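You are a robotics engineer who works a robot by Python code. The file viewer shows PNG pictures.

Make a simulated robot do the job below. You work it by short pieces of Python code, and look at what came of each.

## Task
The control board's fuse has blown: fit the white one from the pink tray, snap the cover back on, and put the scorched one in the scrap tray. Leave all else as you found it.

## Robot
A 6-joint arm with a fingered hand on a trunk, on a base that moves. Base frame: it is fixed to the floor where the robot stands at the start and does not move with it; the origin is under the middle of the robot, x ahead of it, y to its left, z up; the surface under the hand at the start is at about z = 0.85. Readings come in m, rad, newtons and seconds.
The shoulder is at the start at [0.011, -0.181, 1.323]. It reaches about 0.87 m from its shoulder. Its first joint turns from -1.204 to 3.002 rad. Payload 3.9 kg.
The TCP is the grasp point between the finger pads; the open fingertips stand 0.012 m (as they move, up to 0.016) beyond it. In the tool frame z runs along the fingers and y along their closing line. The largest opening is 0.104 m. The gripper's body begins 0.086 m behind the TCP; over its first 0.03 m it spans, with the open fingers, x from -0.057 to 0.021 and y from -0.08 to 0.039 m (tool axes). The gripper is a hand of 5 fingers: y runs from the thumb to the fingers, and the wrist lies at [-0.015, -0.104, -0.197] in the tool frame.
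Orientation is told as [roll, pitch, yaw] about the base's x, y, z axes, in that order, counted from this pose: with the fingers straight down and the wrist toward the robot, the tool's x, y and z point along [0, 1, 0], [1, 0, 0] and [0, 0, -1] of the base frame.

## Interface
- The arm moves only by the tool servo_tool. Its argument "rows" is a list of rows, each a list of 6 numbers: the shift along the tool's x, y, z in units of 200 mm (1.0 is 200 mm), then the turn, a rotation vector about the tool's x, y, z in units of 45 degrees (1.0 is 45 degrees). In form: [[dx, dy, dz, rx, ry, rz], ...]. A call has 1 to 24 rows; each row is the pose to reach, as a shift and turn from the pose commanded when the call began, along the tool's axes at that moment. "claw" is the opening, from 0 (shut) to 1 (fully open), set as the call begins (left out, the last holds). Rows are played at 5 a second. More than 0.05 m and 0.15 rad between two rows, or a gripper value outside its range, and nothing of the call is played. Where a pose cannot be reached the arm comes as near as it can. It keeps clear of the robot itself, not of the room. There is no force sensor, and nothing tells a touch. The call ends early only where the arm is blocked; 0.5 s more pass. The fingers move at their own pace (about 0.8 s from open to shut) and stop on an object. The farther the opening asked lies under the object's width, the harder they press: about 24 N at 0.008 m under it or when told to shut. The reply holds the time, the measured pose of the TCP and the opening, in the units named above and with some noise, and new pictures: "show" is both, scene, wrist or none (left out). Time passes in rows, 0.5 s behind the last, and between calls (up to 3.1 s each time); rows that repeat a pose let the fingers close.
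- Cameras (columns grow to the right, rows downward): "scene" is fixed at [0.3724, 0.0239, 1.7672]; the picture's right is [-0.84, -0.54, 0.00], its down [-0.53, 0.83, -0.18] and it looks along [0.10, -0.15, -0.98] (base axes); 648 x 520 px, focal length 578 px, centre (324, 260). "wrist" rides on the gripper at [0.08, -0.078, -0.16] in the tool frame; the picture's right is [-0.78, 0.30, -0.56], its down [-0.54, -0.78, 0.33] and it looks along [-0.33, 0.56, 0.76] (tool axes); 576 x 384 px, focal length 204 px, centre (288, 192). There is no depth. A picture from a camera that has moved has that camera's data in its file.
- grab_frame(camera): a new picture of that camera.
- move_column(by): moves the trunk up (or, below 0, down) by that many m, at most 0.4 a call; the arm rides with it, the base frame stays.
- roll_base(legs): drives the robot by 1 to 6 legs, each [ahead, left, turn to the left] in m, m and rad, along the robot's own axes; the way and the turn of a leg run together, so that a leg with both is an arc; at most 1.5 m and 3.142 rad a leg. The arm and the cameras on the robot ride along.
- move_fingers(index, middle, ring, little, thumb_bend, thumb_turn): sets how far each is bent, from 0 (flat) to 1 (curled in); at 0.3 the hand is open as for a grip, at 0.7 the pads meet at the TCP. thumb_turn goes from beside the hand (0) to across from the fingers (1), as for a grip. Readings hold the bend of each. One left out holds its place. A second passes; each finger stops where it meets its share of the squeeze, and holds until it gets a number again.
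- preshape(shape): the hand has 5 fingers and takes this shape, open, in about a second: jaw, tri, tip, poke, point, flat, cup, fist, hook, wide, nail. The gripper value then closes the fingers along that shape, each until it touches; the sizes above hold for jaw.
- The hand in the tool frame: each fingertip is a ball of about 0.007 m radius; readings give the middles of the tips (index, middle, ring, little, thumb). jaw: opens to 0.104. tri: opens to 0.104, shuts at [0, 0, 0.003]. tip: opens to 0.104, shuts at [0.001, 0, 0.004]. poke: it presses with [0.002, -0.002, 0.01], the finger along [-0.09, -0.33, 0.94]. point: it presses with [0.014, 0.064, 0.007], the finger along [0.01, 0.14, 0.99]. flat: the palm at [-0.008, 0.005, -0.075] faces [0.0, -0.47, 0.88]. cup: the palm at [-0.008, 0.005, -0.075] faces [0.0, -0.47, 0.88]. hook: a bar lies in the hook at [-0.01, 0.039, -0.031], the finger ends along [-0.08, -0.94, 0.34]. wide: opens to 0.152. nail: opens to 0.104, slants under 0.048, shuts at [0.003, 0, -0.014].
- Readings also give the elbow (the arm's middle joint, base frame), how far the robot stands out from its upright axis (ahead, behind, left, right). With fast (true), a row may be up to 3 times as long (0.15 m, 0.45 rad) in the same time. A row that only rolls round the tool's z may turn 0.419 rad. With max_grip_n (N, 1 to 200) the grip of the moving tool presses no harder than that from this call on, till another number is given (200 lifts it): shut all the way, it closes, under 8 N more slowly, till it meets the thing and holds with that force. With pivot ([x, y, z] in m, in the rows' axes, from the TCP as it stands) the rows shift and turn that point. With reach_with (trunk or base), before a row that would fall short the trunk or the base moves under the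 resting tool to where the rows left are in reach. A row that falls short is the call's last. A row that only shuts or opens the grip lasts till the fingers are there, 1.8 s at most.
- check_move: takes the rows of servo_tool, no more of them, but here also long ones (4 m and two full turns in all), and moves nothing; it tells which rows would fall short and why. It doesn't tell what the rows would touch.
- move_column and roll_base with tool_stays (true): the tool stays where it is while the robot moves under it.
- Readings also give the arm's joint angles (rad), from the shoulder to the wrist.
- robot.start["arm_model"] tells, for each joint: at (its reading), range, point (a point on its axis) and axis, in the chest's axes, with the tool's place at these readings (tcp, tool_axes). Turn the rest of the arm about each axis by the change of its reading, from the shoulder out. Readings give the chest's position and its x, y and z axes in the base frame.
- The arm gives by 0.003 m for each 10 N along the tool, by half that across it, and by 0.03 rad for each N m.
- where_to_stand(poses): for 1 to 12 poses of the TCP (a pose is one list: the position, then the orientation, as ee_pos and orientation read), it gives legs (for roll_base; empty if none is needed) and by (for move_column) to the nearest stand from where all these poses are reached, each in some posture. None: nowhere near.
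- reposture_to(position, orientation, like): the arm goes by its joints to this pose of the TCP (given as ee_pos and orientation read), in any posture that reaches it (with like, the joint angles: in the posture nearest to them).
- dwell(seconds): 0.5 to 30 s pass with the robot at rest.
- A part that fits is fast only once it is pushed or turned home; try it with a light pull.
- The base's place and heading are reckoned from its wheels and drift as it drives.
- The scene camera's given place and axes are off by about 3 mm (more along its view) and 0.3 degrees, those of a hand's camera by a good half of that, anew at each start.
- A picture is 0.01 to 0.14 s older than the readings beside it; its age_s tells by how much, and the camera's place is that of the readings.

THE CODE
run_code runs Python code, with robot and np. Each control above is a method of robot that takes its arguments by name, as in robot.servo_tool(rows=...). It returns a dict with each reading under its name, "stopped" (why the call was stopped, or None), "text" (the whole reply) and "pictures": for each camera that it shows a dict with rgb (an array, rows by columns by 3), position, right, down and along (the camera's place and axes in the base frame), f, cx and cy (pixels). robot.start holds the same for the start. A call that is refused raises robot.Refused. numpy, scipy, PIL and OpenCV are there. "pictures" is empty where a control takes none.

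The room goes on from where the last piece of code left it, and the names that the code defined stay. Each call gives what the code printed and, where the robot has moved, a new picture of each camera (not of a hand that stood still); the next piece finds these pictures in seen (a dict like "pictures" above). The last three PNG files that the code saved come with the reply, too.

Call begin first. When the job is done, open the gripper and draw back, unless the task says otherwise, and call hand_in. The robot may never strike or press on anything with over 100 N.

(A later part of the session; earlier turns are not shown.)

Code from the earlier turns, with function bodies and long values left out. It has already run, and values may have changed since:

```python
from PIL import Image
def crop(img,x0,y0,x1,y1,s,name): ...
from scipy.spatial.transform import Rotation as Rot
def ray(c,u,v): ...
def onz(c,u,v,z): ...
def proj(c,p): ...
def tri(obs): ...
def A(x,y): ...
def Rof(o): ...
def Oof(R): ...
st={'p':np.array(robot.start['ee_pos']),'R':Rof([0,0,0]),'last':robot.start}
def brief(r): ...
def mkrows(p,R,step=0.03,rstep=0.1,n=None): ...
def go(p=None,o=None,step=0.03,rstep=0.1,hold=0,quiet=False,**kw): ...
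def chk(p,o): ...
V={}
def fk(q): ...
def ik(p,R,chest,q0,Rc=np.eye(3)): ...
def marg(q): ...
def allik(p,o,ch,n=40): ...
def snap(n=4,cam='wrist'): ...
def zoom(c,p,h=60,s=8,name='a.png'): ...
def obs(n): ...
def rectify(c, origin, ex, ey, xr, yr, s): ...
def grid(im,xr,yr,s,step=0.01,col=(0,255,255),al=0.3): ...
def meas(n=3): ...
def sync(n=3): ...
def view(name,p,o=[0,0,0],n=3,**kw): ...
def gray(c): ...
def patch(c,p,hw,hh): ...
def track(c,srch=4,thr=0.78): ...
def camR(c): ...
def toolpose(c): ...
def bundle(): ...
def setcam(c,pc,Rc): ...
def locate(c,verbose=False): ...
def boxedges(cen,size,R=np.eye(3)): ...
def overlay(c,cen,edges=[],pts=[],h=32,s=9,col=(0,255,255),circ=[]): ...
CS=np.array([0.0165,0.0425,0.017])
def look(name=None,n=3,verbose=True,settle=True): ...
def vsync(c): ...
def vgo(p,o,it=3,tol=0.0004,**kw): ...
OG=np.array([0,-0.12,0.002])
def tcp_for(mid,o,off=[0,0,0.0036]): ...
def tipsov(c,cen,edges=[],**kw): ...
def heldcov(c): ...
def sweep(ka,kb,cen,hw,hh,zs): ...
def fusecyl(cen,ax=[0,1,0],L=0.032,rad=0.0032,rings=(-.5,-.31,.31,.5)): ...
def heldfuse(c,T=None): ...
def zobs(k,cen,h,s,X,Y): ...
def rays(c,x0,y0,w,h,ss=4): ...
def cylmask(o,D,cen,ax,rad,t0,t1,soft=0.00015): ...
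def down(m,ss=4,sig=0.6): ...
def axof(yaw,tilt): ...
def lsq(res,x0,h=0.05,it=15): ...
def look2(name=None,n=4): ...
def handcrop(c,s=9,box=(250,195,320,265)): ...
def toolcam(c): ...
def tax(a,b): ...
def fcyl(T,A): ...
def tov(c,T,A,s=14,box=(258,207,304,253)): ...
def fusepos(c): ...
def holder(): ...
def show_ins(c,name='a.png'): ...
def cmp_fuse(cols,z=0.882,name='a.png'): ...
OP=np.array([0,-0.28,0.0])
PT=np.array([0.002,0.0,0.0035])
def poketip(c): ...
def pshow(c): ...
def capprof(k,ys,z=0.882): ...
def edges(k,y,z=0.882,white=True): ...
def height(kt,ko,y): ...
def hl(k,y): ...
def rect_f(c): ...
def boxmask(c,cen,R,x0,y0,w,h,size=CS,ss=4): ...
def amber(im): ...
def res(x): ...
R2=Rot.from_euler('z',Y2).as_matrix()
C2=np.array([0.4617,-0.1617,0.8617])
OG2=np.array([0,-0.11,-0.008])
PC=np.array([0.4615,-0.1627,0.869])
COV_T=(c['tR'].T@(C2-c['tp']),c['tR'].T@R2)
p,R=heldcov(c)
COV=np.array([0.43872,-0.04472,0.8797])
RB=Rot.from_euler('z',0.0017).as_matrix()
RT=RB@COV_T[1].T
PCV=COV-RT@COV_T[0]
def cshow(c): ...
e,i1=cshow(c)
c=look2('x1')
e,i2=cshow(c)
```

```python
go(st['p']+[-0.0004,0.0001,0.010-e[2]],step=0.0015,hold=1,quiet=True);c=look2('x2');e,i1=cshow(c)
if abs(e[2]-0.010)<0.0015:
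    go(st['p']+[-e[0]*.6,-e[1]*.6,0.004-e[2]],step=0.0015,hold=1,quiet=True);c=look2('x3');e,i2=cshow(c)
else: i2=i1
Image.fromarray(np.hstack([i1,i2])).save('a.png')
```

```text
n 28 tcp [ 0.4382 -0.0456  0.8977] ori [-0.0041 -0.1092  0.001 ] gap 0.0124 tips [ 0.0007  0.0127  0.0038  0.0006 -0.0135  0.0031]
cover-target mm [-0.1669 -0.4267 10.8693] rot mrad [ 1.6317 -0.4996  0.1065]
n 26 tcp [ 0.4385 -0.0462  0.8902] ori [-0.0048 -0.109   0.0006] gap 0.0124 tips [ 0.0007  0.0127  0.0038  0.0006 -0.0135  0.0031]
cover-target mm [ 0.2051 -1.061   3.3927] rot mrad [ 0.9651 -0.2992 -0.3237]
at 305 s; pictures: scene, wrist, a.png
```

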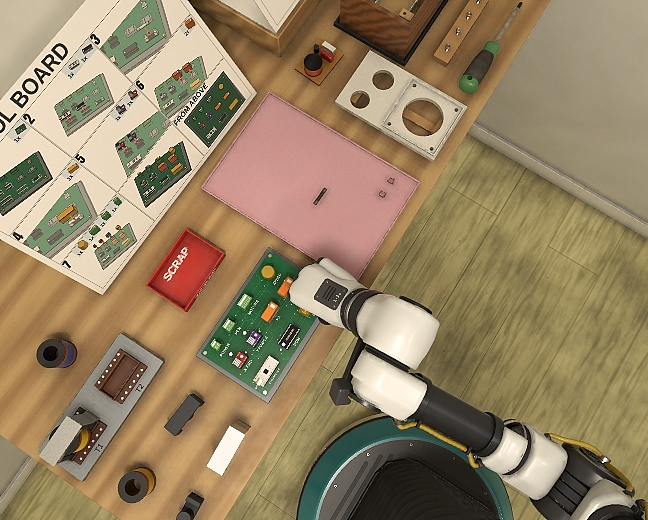

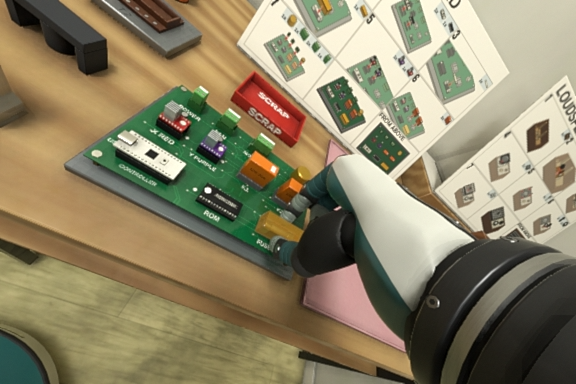

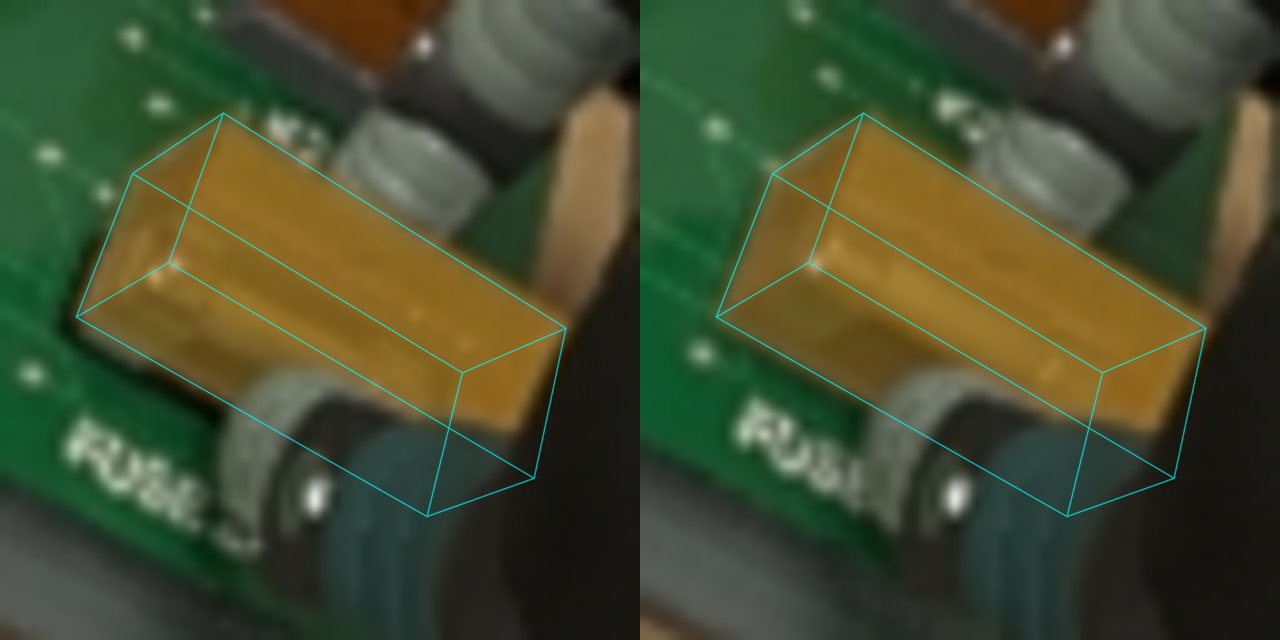

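```python
go(st['p']+[-0.0001,0.001,-0.0004],step=0.001,hold=1,quiet=True);c=look2('x4');e,i1=cshow(c)
go(st['p']+[-e[0]*.5,-e[1]*.5,0.0003-e[2]],step=0.0008,hold=1,quiet=True);c=look2('x5');e,i2=cshow(c)
Image.fromarray(np.hstack([i1,i2])).save('a.png')
```

```text
n 26 tcp [ 0.4385 -0.045   0.8896] ori [-0.0045 -0.1097  0.0002] gap 0.0103 tips [ 0.0007  0.0127  0.0038 -0.0003 -0.0134  0.0034]
cover-target mm [0.2036 0.1999 2.7819] rot mrad [ 1.2604 -1.017  -0.746 ]
n 26 tcp [ 0.4384 -0.0451  0.8869] ori [-0.0056 -0.1089  0.0001] gap 0.0103 tips [ 0.0007  0.0127  0.0038 -0.0001 -0.0138  0.0029]
cover-target mm [0.0825 0.117  0.0753] rot mrad [ 0.1813 -0.2109 -0.9487]
at 308 s; pictures: scene, wrist, a.png
```

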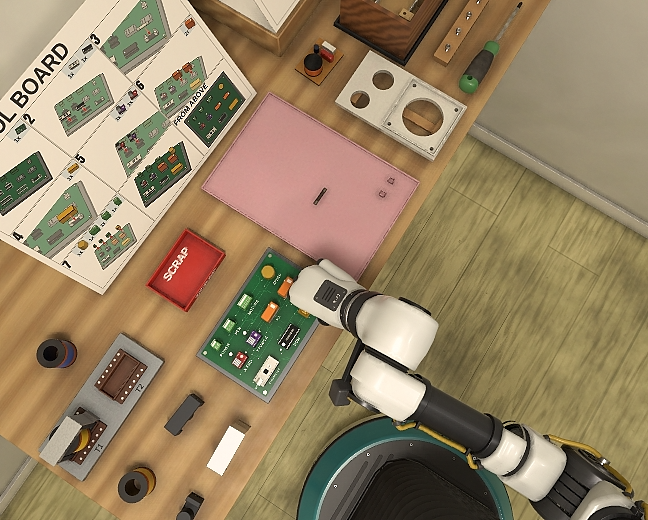

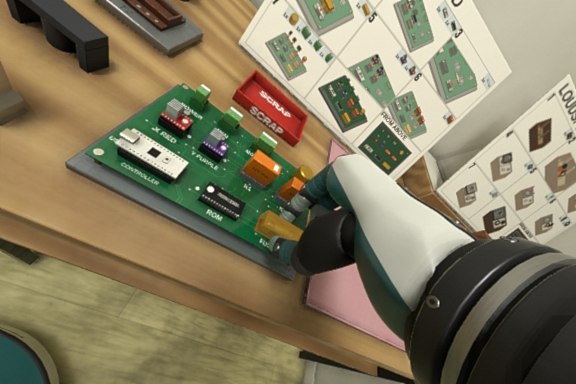

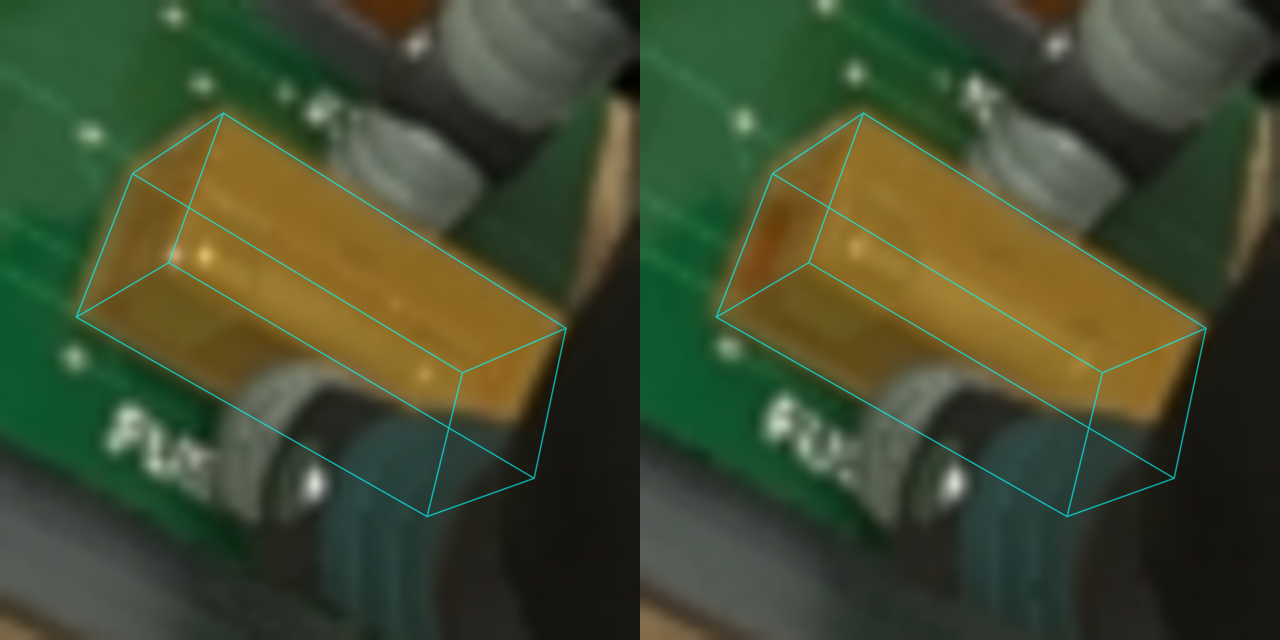

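```python
go(st['p']+[-0.0003,0,-0.0018],step=0.0006,hold=2,quiet=True);c=look2('x6');e,i1=cshow(c)
go(st['p']+[0,0,0.0012],hold=0,quiet=True)
go(hold=3,claw=0.21,quiet=True)
go(st['p']+[0,0,0.038],step=0.006,hold=0,quiet=True);c=look2('y0');vsync(c)
def cover_views(tag):
    for k in ['c2','c3','c4']:
        go(V[k]['tp'],Oof(V[k]['tR']),hold=1,quiet=True);c=look2(tag+k,n=5);vsync(c)
    E=boxedges(COV,CS,RB)
    Image.fromarray(np.vstack([np.hstack([overlay(V[t+k],COV,E,h=36,s=6) for k in ['c2','c3','c4']]) for t in ['',tag]])).save('a.png')
cover_views('y')
```

```text
n 26 tcp [ 0.438  -0.0451  0.886 ] ori [-0.0036 -0.1099  0.0003] gap 0.0101 tips [ 0.0007  0.0135  0.0051 -0.0001 -0.0134  0.0033]
cover-target mm [-0.3037  0.108  -0.827 ] rot mrad [ 2.1458 -1.1903 -0.5591]
n 30 tcp [ 0.4376 -0.0451  0.9255] ori [-0.0047 -0.1091  0.0002] gap 0.0205 tips [ 0.0007  0.0178  0.0053  0.0003 -0.0193  0.0025]
n 27 tcp [ 0.5025 -0.1203  0.9221] ori [ 0.0043 -0.0003 -0.0072] gap 0.0205 tips [ 0.0007  0.0178  0.0053  0.0003 -0.0193  0.0025]
n 23 tcp [ 0.4188 -0.168   0.9135] ori [ 0.0023 -0.0011  0.0005] gap 0.0205 tips [ 0.0007  0.0178  0.0053  0.0003 -0.0193  0.0025]
n 30 tcp [ 0.3799 -0.0901  0.9137] ori [-0.0077 -0.0011 -0.0069] gap 0.0205 tips [ 0.0007  0.0178  0.0053  0.0003 -0.0193  0.0025]
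at 320 s; pictures: scene, wrist, a.png
```

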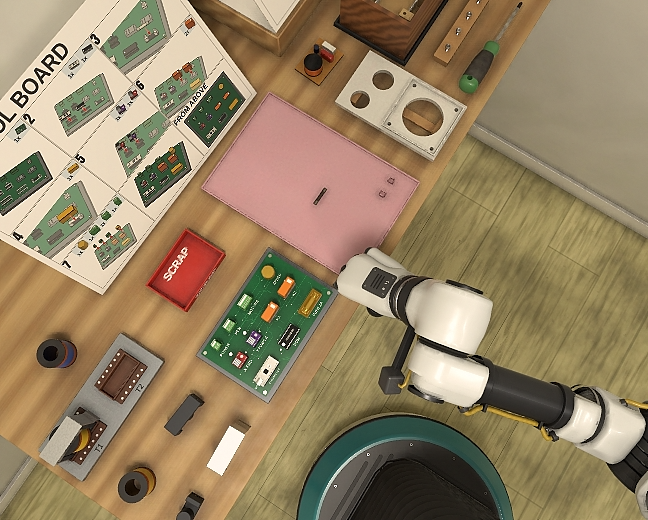

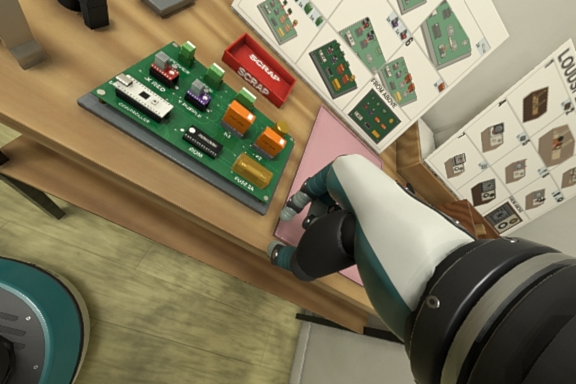

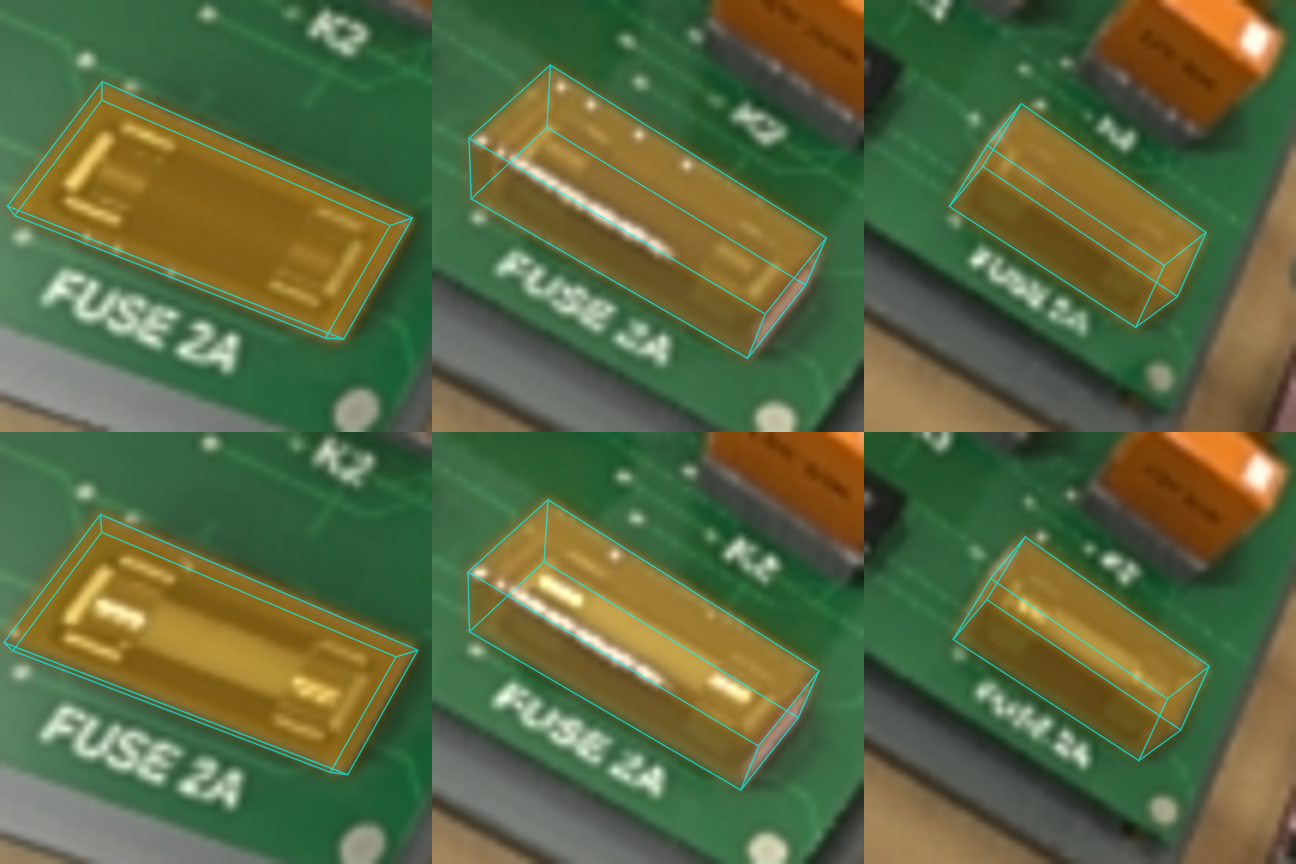

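```python
go([0.42,-0.08,0.94],[0,-0.25,0.0],hold=0,quiet=True)
robot.preshape(shape='poke')
TT=np.array([COV[0],COV[1],0.888+0.0072]);PP=TT-Rof(OP)@PT
go(PP+[0,-0.003,0.025],OP,hold=2,step=0.015,quiet=True);c=look2();e=poketip(c)-TT
go(st['p']+[-e[0],-e[1]-0.0005,0.010-e[2]],step=0.005,hold=1,quiet=True);c=look2();e=poketip(c)-TT
go(st['p']+[-e[0]*.7,-e[1]*.7,0.001-e[2]],step=0.003,hold=1,quiet=True);c=look2();ims=[pshow(c)]
z0=st['p'][2]-0.001
for d in [0.003,0.002,0.0025]:
    go(st['p']+[0,0,-d],step=0.001,hold=1,quiet=True);c=look2();ims.append(pshow(c));print('  cmd depth',(z0-st['p'][2])*1000)
go(st['p']+[0,0,0.012],step=0.003,hold=0,quiet=True)
go(st['p']+[0,0,0.025],step=0.01,hold=0,quiet=True);c=look2('y1');vsync(c)
Image.fromarray(np.vstack([np.hstack(ims[:2]),np.hstack(ims[2:])])).save('a.png')
```

```text
n 29 tcp [ 0.4377 -0.0506  0.9224] ori [ 0.0044 -0.277  -0.0012] gap 0.0 tips [ 0.0017  0.001   0.0025  0.0057 -0.0031 -0.0413]
n 29 tcp [ 0.4367 -0.0468  0.9091] ori [ 0.0028 -0.2764 -0.0019] gap 0.0 tips [ 0.0017  0.001   0.0025  0.0057 -0.0031 -0.0413]
n 27 tcp [ 0.4383 -0.0462  0.8994] ori [ 0.0044 -0.2774 -0.001 ] gap 0.0 tips [ 0.0033 -0.0013  0.0024  0.0057 -0.0031 -0.0413]
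tip-target mm [0.5204 0.5773 0.8172] cmd [ 0.4386 -0.0464  0.9002] read tip [ 0.0033 -0.0013  0.0024]
n 27 tcp [ 0.438  -0.0463  0.8993] ori [ 0.0047 -0.2868 -0.0014] gap 0.0 tips [ 0.0025 -0.0007  0.0035  0.0068 -0.0026 -0.0413]
tip-target mm [0.3054 0.429  0.7028] cmd [ 0.4386 -0.0464  0.8972] read tip [ 0.0025 -0.0007  0.0035]
  cmd depth 2.0000000000000018
n 26 tcp [ 0.4373 -0.0464  0.8992] ori [ 0.0063 -0.2903 -0.001 ] gap 0.0 tips [ 0.0022  0.0008  0.0027  0.0068 -0.0026 -0.0413]
tip-target mm [-0.4584  0.3669  0.6289] cmd [ 0.4386 -0.0464  0.8952] read tip [0.0022 0.0008 0.0027]
  cmd depth 4.0000000000000036
n 26 tcp [ 0.4378 -0.0463  0.8992] ori [ 0.0062 -0.2939 -0.    ] gap 0.0 tips [ 0.0022  0.0008  0.0027  0.0068 -0.0026 -0.0413]
tip-target mm [0.0643 0.4384 0.6521] cmd [ 0.4386 -0.0464  0.8927] read tip [0.0022 0.0008 0.0027]
  cmd depth 6.49999999999995
n 29 tcp [ 0.4374 -0.0459  0.9289] ori [ 0.0056 -0.2811 -0.0013] gap 0.0 tips [ 0.0021  0.0003  0.0038  0.0068 -0.0026 -0.0413]
at 335 s; pictures: scene, wrist, a.png
```

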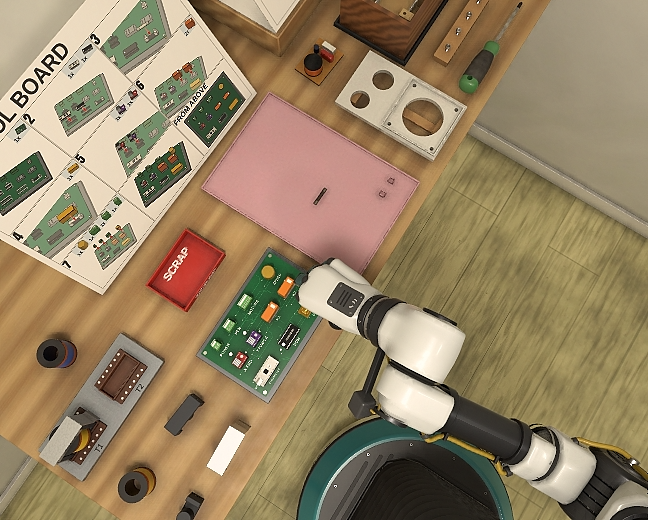

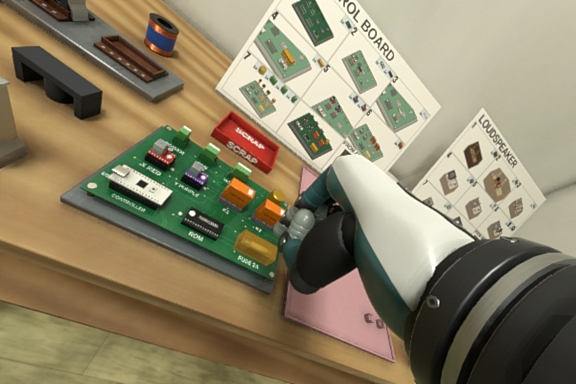

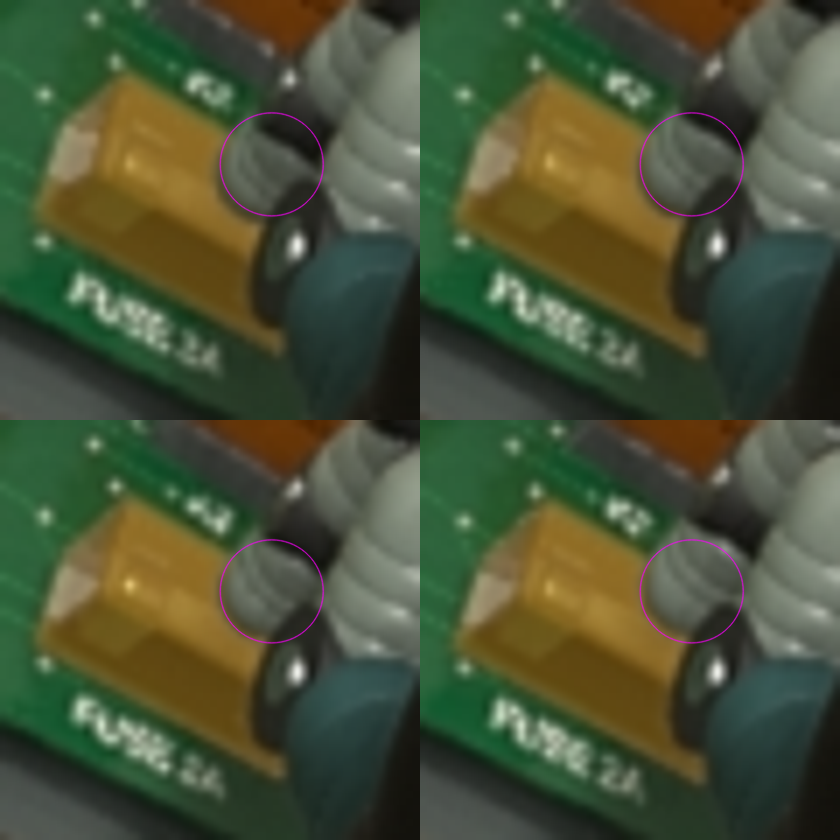

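```python
robot.preshape(shape='tip')
PG=np.array([0.4386,-0.0453,0.8868])
go(PG+[0,-0.003,0.03],OG,hold=3,claw=0.21,step=0.015,quiet=True);c=look2();e=c['tp']-PG
go(st['p']+[-e[0],-e[1]-0.0005,0.014-e[2]],step=0.005,hold=1,quiet=True);c=look2();e=c['tp']-PG
go(st['p']-e*[.7,.7,1],step=0.003,hold=1,quiet=True);c=look2('z0');print('err',(c['tp']-PG)*1000)
E=boxedges(COV,CS,RB)
ims=[overlay(c,COV,E,h=32,s=8)]
go(hold=12,claw=0.0,max_grip_n=1,quiet=True);c=look2('z1');ims.append(overlay(c,COV,E,h=32,s=8))
for i in range(2):
    go(st['p']+[0,0,0.0017],step=0.0007,hold=1,quiet=True);c=look2('z%d'%(2+i));ims.append(overlay(c,COV,E,h=32,s=8))
Image.fromarray(np.vstack([np.hstack(ims[:2]),np.hstack(ims[2:])])).save('a.png')
```

```text
n 30 tcp [ 0.439  -0.0488  0.9161] ori [-0.0022 -0.1218  0.0034] gap 0.0229 tips [-0.0001  0.0174  0.0035 -0.001  -0.0186  0.0032]
n 28 tcp [ 0.4394 -0.0464  0.9021] ori [-0.0022 -0.123   0.0037] gap 0.0235 tips [-0.0001  0.0174  0.0035 -0.001  -0.0186  0.0032]
n 25 tcp [ 0.4392 -0.046   0.8867] ori [-0.0017 -0.1223  0.004 ] gap 0.0235 tips [-0.0001  0.0174  0.0035 -0.001  -0.0186  0.0032]
err [ 0.6219 -0.7471 -0.1058]
n 25 tcp [ 0.439  -0.046   0.8868] ori [-0.0024 -0.1218  0.004 ] gap 0.0156 tips [ 0.001   0.0139  0.0039  0.     -0.0154  0.0029]
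n 25 tcp [ 0.4391 -0.0458  0.8877] ori [-0.0017 -0.1235  0.0042] gap 0.0157 tips [ 0.001   0.0139  0.0039  0.     -0.0154  0.0029]
n 25 tcp [ 0.4387 -0.0452  0.8892] ori [-0.0017 -0.1233  0.0041] gap 0.0157 tips [-0.0002  0.0137  0.0041  0.     -0.0154  0.0029]
at 349 s; pictures: scene, wrist, a.png
```

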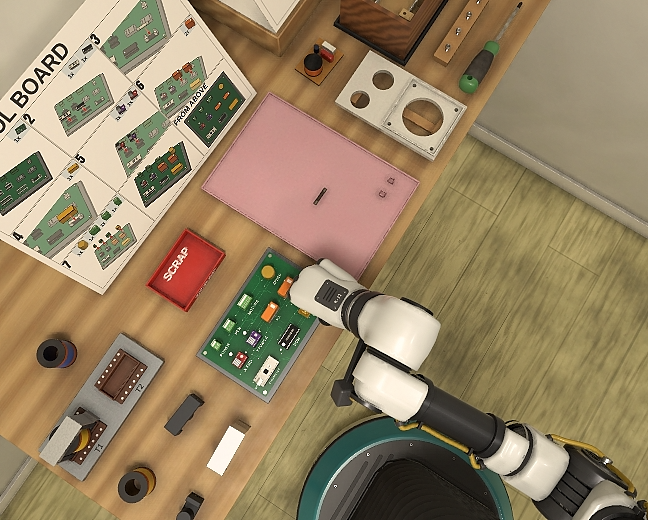

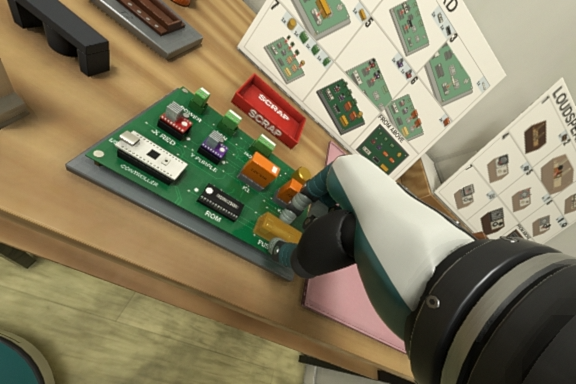

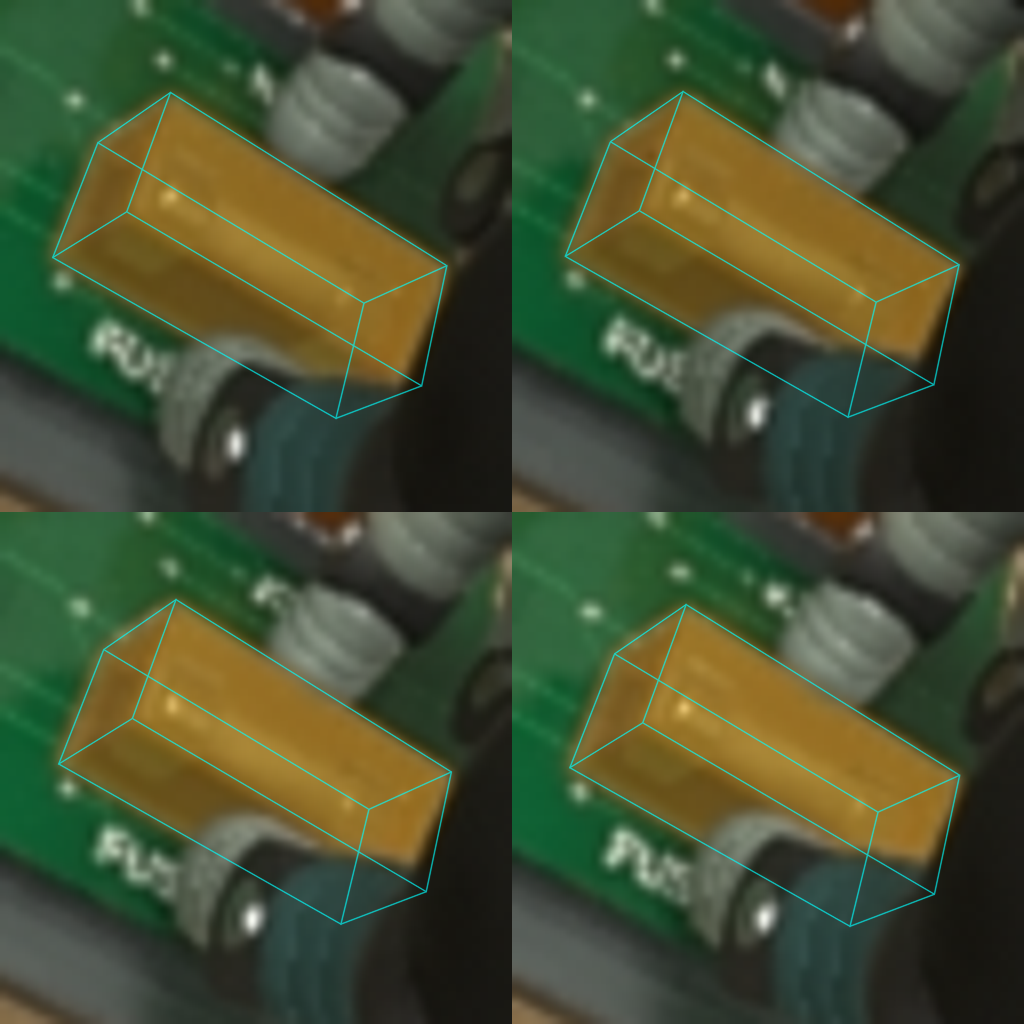

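```python
go(hold=3,claw=0.21,max_grip_n=5,quiet=True)
go(st['p']+[0,0,0.038],step=0.006,hold=0,quiet=True);c=look2('a0');vsync(c)
go([0.47,-0.22,0.91],[0,0,0],hold=1,quiet=True);c=look2('a1',n=5);vsync(c)
go([0.56,-0.25,0.91],[0,0,0],hold=1,quiet=True);c=look2('a2',n=5)
OC=np.array([0.52,-0.197,0.8562])
def darkness(im):
    im=im.astype(float);bg=np.median(im[...,0]);return np.clip((bg*0.9-im[...,0])/(bg*0.9-bg*0.5),0,1)
ks=['a1','a2','n5','m6','e4'];Dd={}
for k in ks:
    c=V[k];u,v=proj(c,OC);x0=int(u-24);y0=int(v-20);Dd[k]=(rays(c,x0,y0,48,40),darkness(c['rgb'][y0:y0+40,x0:x0+48]))
def res(x):
    return np.concatenate([(down(cylmask(V[k]['position'],Dd[k][0],x[:3]/1000,axof(x[3]/100,0),0.0032,-0.016,0.016))-Dd[k][1]).ravel() for k in ks])
x,r_,H=lsq(res,np.r_[OC*1000,0]);print(x)
OC=x[:3]/1000;OY=x[3]/100
ims=[overlay(V[k],OC,fusecyl(OC,axof(OY,0)),h=28,s=7) for k in ks+['o9']]
Image.fromarray(np.vstack([np.hstack(ims[:3]),np.hstack(ims[3:])])).save('a.png')
```

```text
n 30 tcp [ 0.4377 -0.0453  0.9278] ori [-0.0023 -0.1232  0.0037] gap 0.0207 tips [ 0.0005  0.0175  0.0045  0.0003 -0.0193  0.0026]
n 14 tcp [ 0.4702 -0.2196  0.9105] ori [ 0.0011 -0.0021 -0.0009] gap 0.0207 tips [ 0.0005  0.0175  0.0045  0.0003 -0.0193  0.0026]
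few marks 1
n 1 tcp [ 0.5593 -0.2504  0.9123] ori [-0.0021  0.0074  0.0003] gap 0.0207 tips [ 0.0005  0.0175  0.0045  0.0003 -0.0193  0.0026]
[ 521.5353 -203.5697  855.8949   -2.7247]
at 358 s; pictures: scene, wrist, a.png
```

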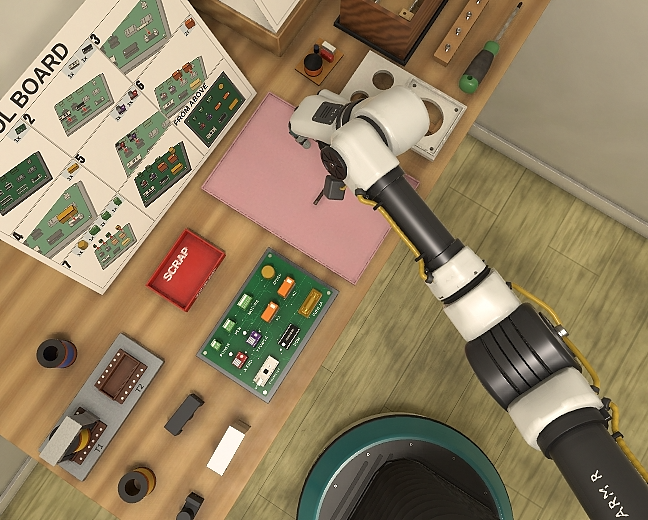

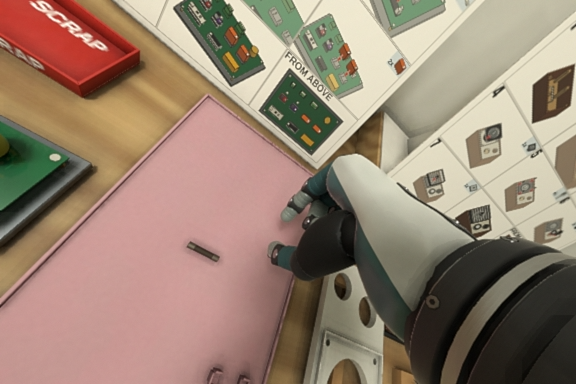

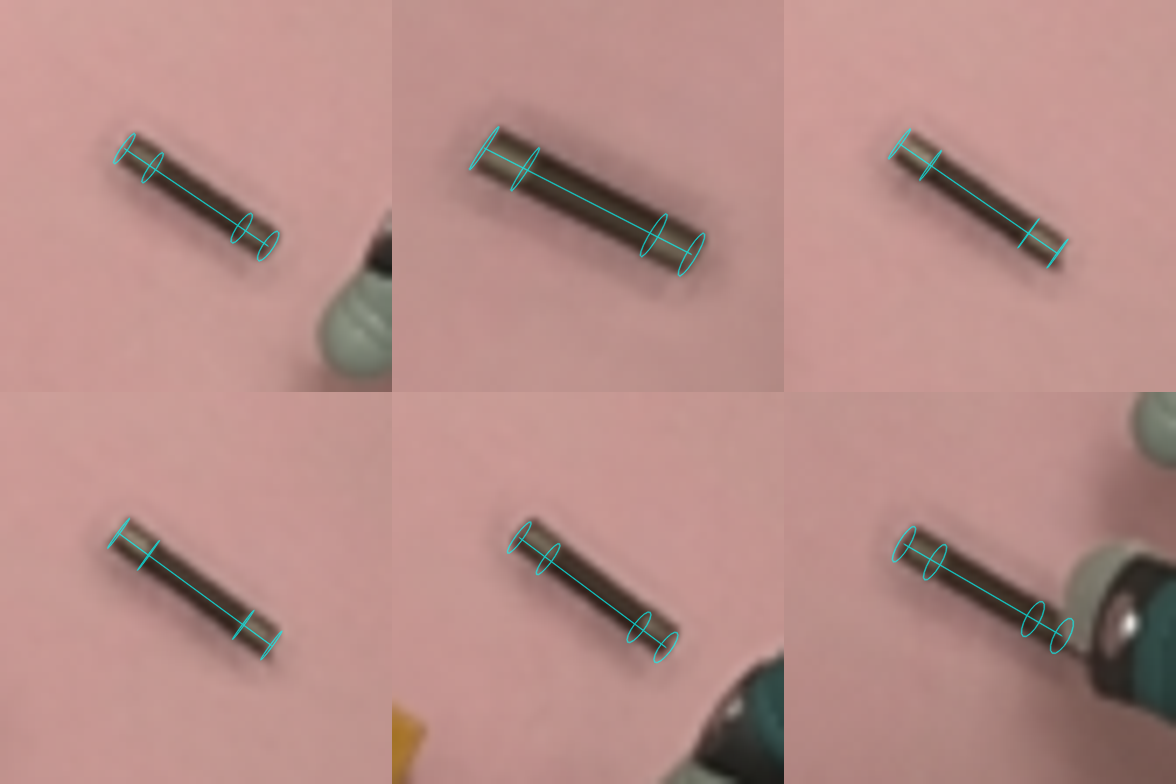

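```python
vsync(c)
go([0.5216,-0.21,0.90],[0,0,OY],hold=0,quiet=True)
robot.preshape(shape='nail')
r=go(hold=4,claw=0.16);print(r['fingertips'])
ONL=np.array([0,0,OY]);NT=np.array([0.0028,-0.0005,-0.0143])
PNL=np.array([OC[0],OC[1],0.8527+0.0075])-Rof(ONL)@NT;print(PNL)
go(PNL+[0,-0.001,0.02],ONL,step=0.008,hold=1,quiet=True);c=look2();e=c['tp']-PNL
go(st['p']+[-e[0]*.8,-e[1]*.8,0.007-e[2]],step=0.004,hold=1,quiet=True);c=look2('b0');print('err',(c['tp']-PNL)*1000)
Image.fromarray(tipsov(c,OC,fusecyl(OC,axof(OY,0)),h=40,s=10)).save('a.png')
```

```text
t 362.6 pos [ 0.5971 -0.2467  0.9211] ori [-0.005  0.038 -0.012] gap 0.0167 stopped None | cmd [ 0.5216 -0.21    0.9   ] [ 0.      0.     -0.0272]
[[0.0037, 0.0163, -0.013], [-0.0092, -0.0035, -0.0468], [-0.0247, -0.0073, -0.0559], [-0.0375, -0.0079, -0.0619], [0.0021, -0.0162, -0.0146]]
[ 0.522  -0.2064  0.8459]
few marks 1
n 1 tcp [ 0.5971 -0.2459  0.9178] ori [-0.0041  0.037  -0.0142] gap 0.0167 tips [ 0.0037  0.0163 -0.013   0.0021 -0.0162 -0.0146]
few marks 2
n 2 tcp [ 0.5327 -0.2136  0.8556] ori [-0.0045  0.0387 -0.0127] gap 0.0167 tips [ 0.0037  0.0163 -0.013   0.0021 -0.0162 -0.0146]
err [10.7748 -7.2001  9.6539]
at 370 s; pictures: scene, wrist, a.png
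```

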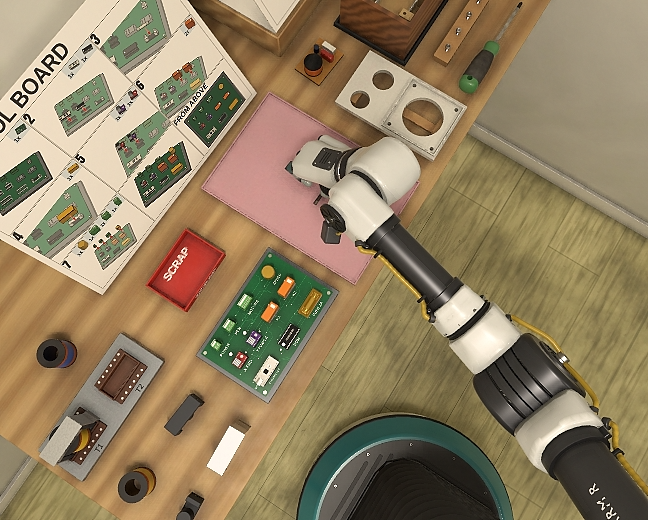

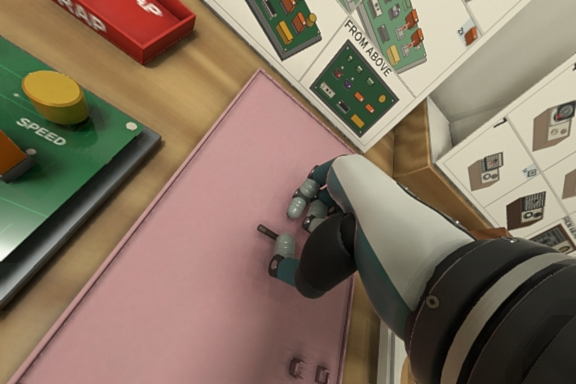

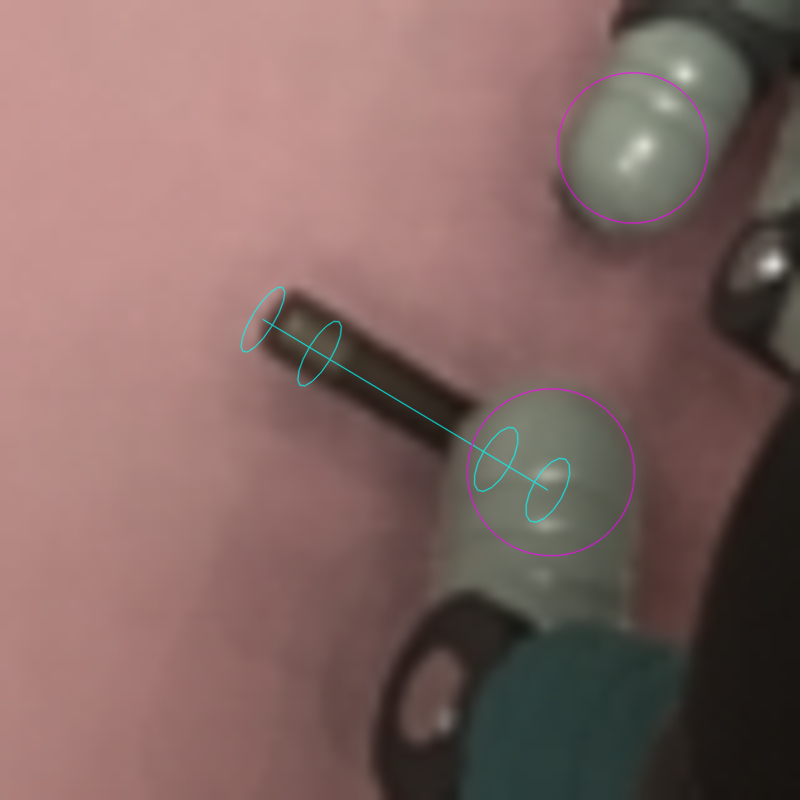

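```python
vsync(V['b0'])
go(st['p']+[0,0,0.015],step=0.005,hold=0,quiet=True)
go(PNL+[0,-0.001,0.025],ONL,step=0.008,hold=1,quiet=True);cb=look2('b1');e=cb['tp']-PNL;print('err',e*1000)
def fit_old(cb,z=0.856):
    u,v=proj(cb,OC);x0=int(u-24);y0=int(v-20)
    return overlay(cb,OC,fusecyl(OC,axof(OY,0)),circ=[(cb['ti'],0.007),(cb['tt'],0.007)],h=36,s=9)
i1=fit_old(cb)
go(st['p']+[-e[0]*.8,-e[1]*.8,0.010-e[2]],step=0.004,hold=1,quiet=True);cb=look2('b2');print('err',(cb['tp']-PNL)*1000)
Image.fromarray(np.hstack([i1,fit_old(cb)])).save('a.png')
```

```text
few marks 3
n 3 tcp [ 0.5212 -0.2075  0.8697] ori [ 0.0038  0.0004 -0.0296] gap 0.0167 tips [ 0.0037  0.0163 -0.013   0.0021 -0.0162 -0.0146]
err [-0.718  -1.1198 23.8151]
few marks 3
n 3 tcp [ 0.5217 -0.2051  0.8579] ori [ 0.0025 -0.0008 -0.031 ] gap 0.0167 tips [ 0.0037  0.0163 -0.013   0.0021 -0.0162 -0.0146]
err [-0.2424  1.2399 11.9974]
at 374 s; pictures: scene, wrist, a.png
```

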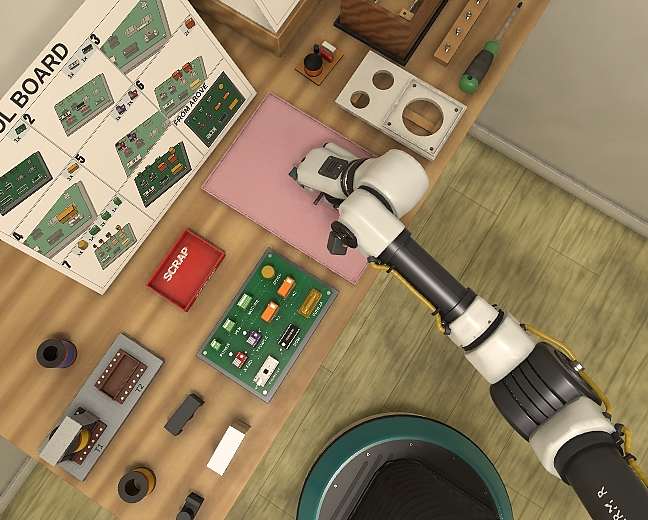

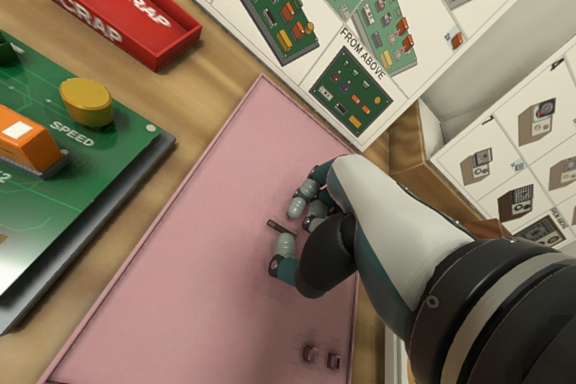

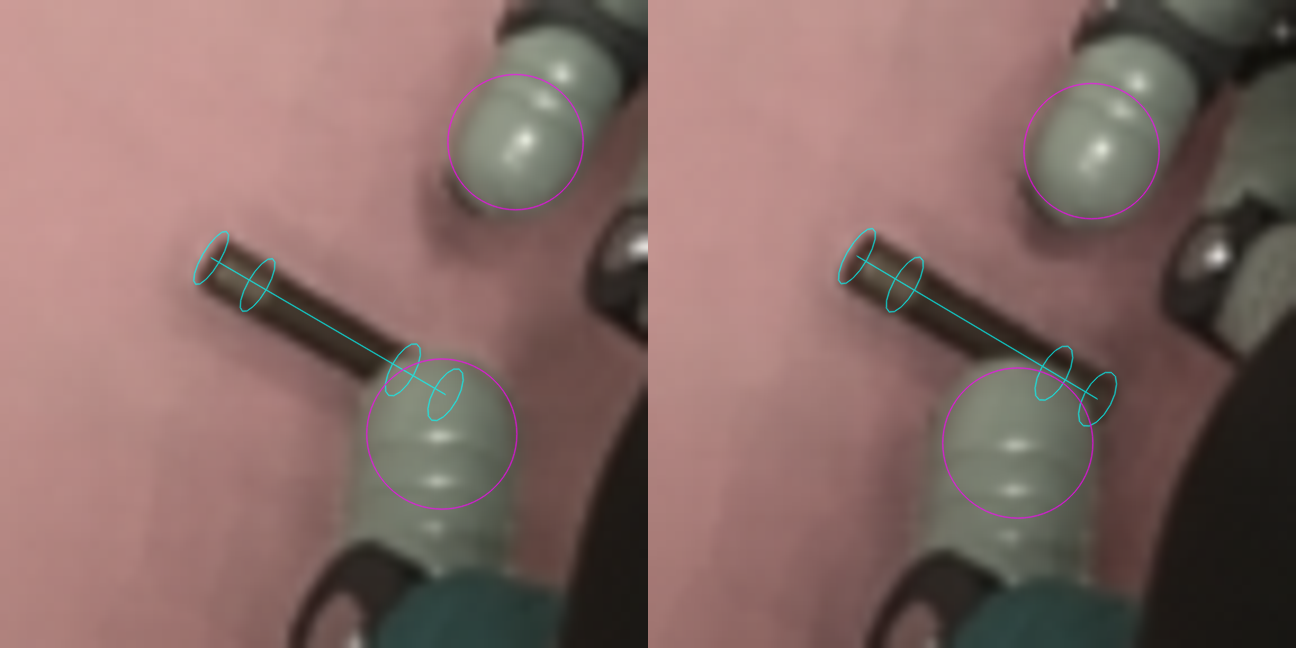

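```python
ims=[]
go(st['p']+[0.0002,-0.0012,-0.007],step=0.003,hold=1,quiet=True);cb=look2('b3');ims.append(handcrop(cb,6));print(st['p'])
for i in range(2):
    go(st['p']+[0,0,-0.002],step=0.001,hold=1,quiet=True);cb=look2('b%d'%(4+i));ims.append(handcrop(cb,6));print(st['p'])
Image.fromarray(np.hstack(ims)).save('a.png')
```

```text
few marks 2
n 2 tcp [ 0.5231 -0.2069  0.849 ] ori [ 0.0036 -0.     -0.0313] gap 0.0167 tips [ 0.0037  0.0163 -0.013   0.0021 -0.0162 -0.0146]
[ 0.5227 -0.2077  0.8501]
few marks 2
n 2 tcp [ 0.5239 -0.2071  0.8478] ori [ 0.0033 -0.     -0.0295] gap 0.0167 tips [ 0.0037  0.0163 -0.013   0.0021 -0.0162 -0.0146]
[ 0.5227 -0.2077  0.8481]
few marks 2
n 2 tcp [ 0.5243 -0.2066  0.8469] ori [ 0.0038 -0.0006 -0.0298] gap 0.0168 tips [ 0.0032  0.0153 -0.0137  0.0021 -0.0162 -0.0146]
[ 0.5227 -0.2077  0.8461]
at 378 s; pictures: scene, wrist, a.png
```

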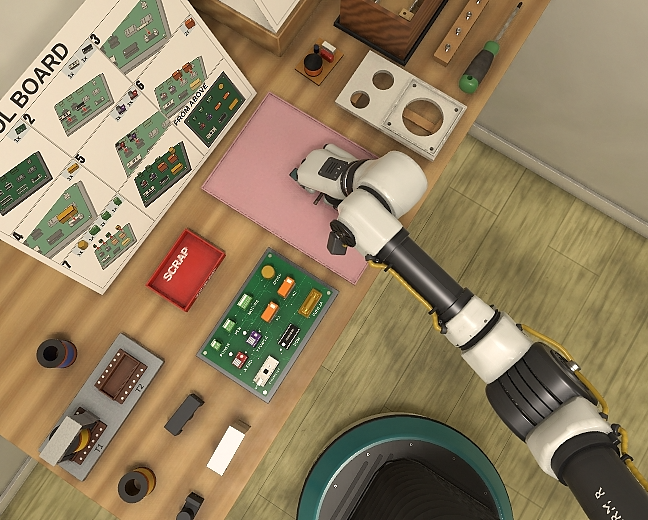

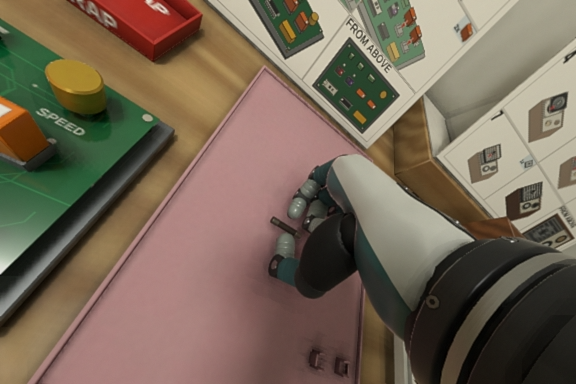

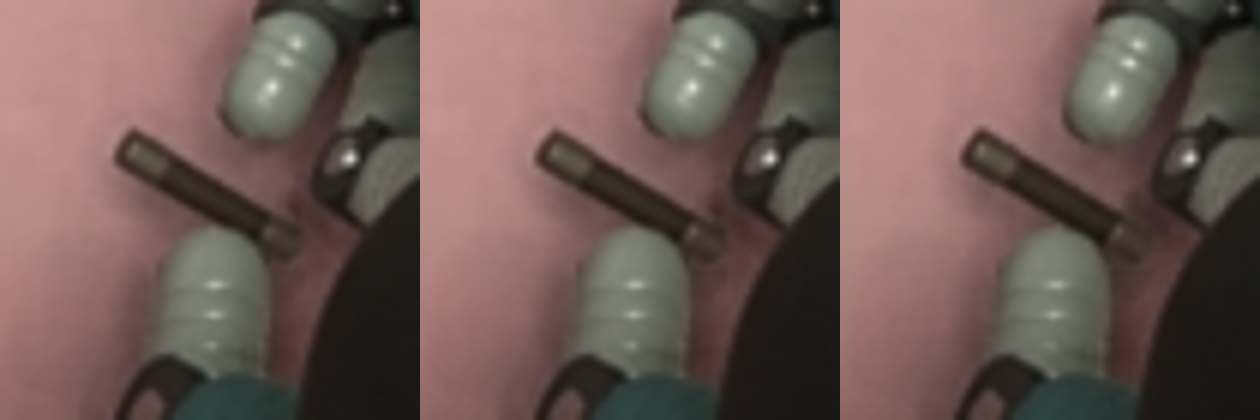

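```python
go(st['p']+[-0.0015,0,-0.0015],step=0.001,hold=1,quiet=True);cb=look2('b6');i1=handcrop(cb,9)
go(hold=6,claw=0.0,max_grip_n=5,quiet=True);cb=look2('b7');i2=handcrop(cb,9)
Image.fromarray(np.hstack([i1,i2])).save('a.png')
```

```text
few marks 2
n 2 tcp [ 0.5235 -0.2067  0.8472] ori [ 0.0035 -0.0065 -0.0294] gap 0.0167 tips [ 0.0041  0.0158 -0.0135  0.0021 -0.0162 -0.0146]
few marks 2
n 2 tcp [ 0.5232 -0.2072  0.8468] ori [ 0.0038 -0.0042 -0.0312] gap 0.0037 tips [ 0.0042  0.0069 -0.0142  0.0022 -0.0098 -0.0165]
at 382 s; pictures: scene, wrist, a.png
```

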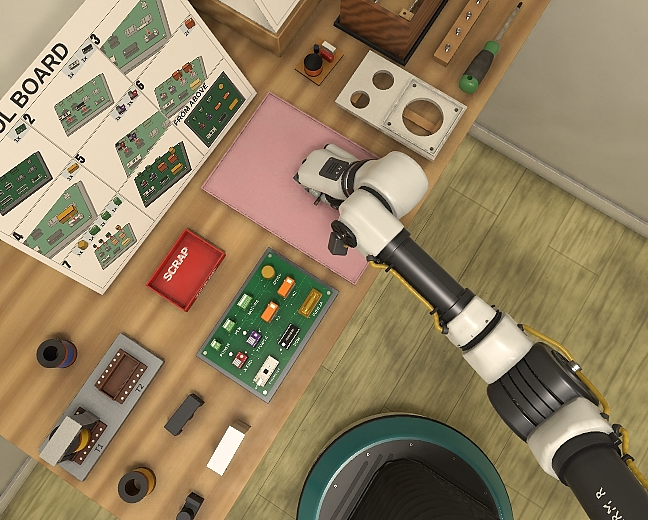

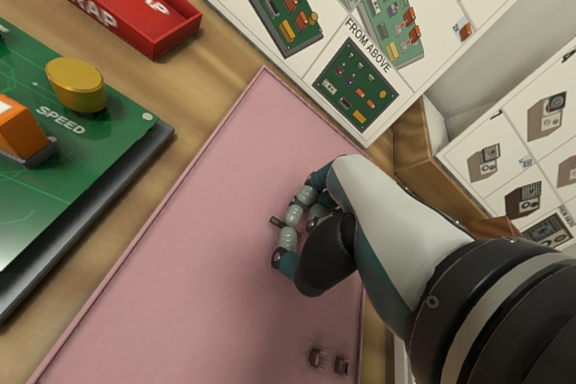

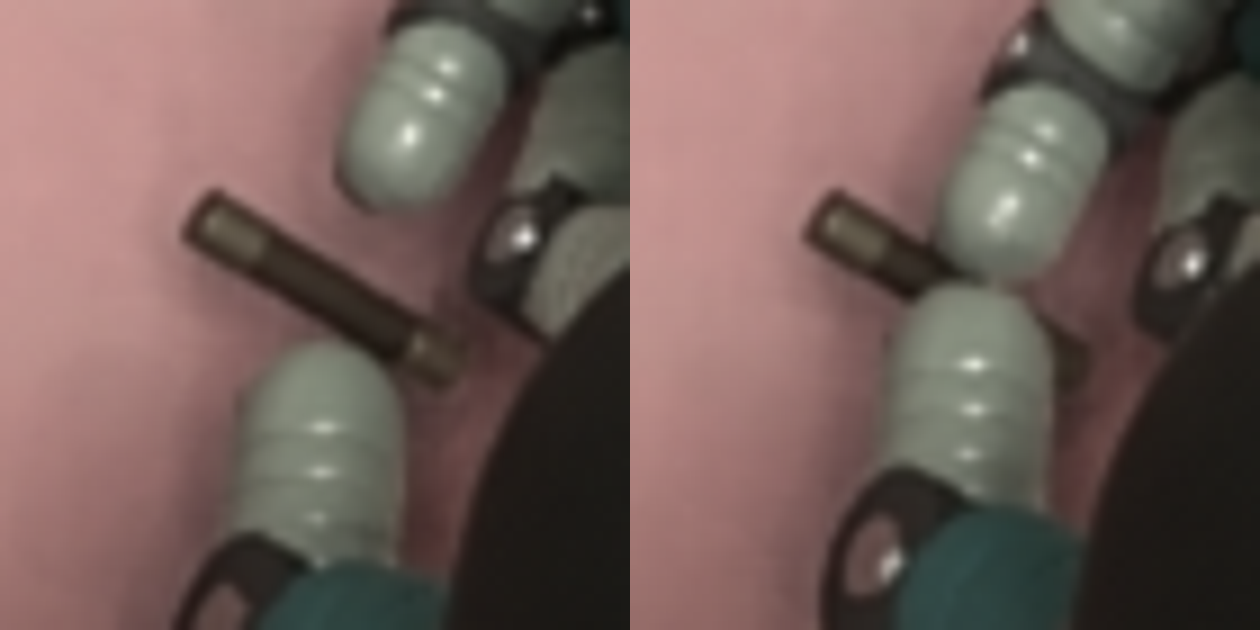

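```python
go(st['p']+[0,0,0.016],step=0.008,hold=1,quiet=True);cb=look2('b8');i1=handcrop(cb,9)
robot.dwell(seconds=2);cb=look2('b9');i2=handcrop(cb,9)
Image.fromarray(np.hstack([i1,i2])).save('a.png')
```

```text
few marks 3
n 3 tcp [ 0.5221 -0.2073  0.8604] ori [ 0.0024  0.0015 -0.0301] gap 0.0031 tips [ 0.0043  0.0065 -0.0144  0.0022 -0.0098 -0.0165]
few marks 3
n 3 tcp [ 0.5221 -0.2072  0.8603] ori [ 0.0025  0.0015 -0.0301] gap 0.0021 tips [ 0.0043  0.0065 -0.0144  0.0032 -0.0115 -0.0163]
at 386 s; pictures: scene, wrist, a.png
```

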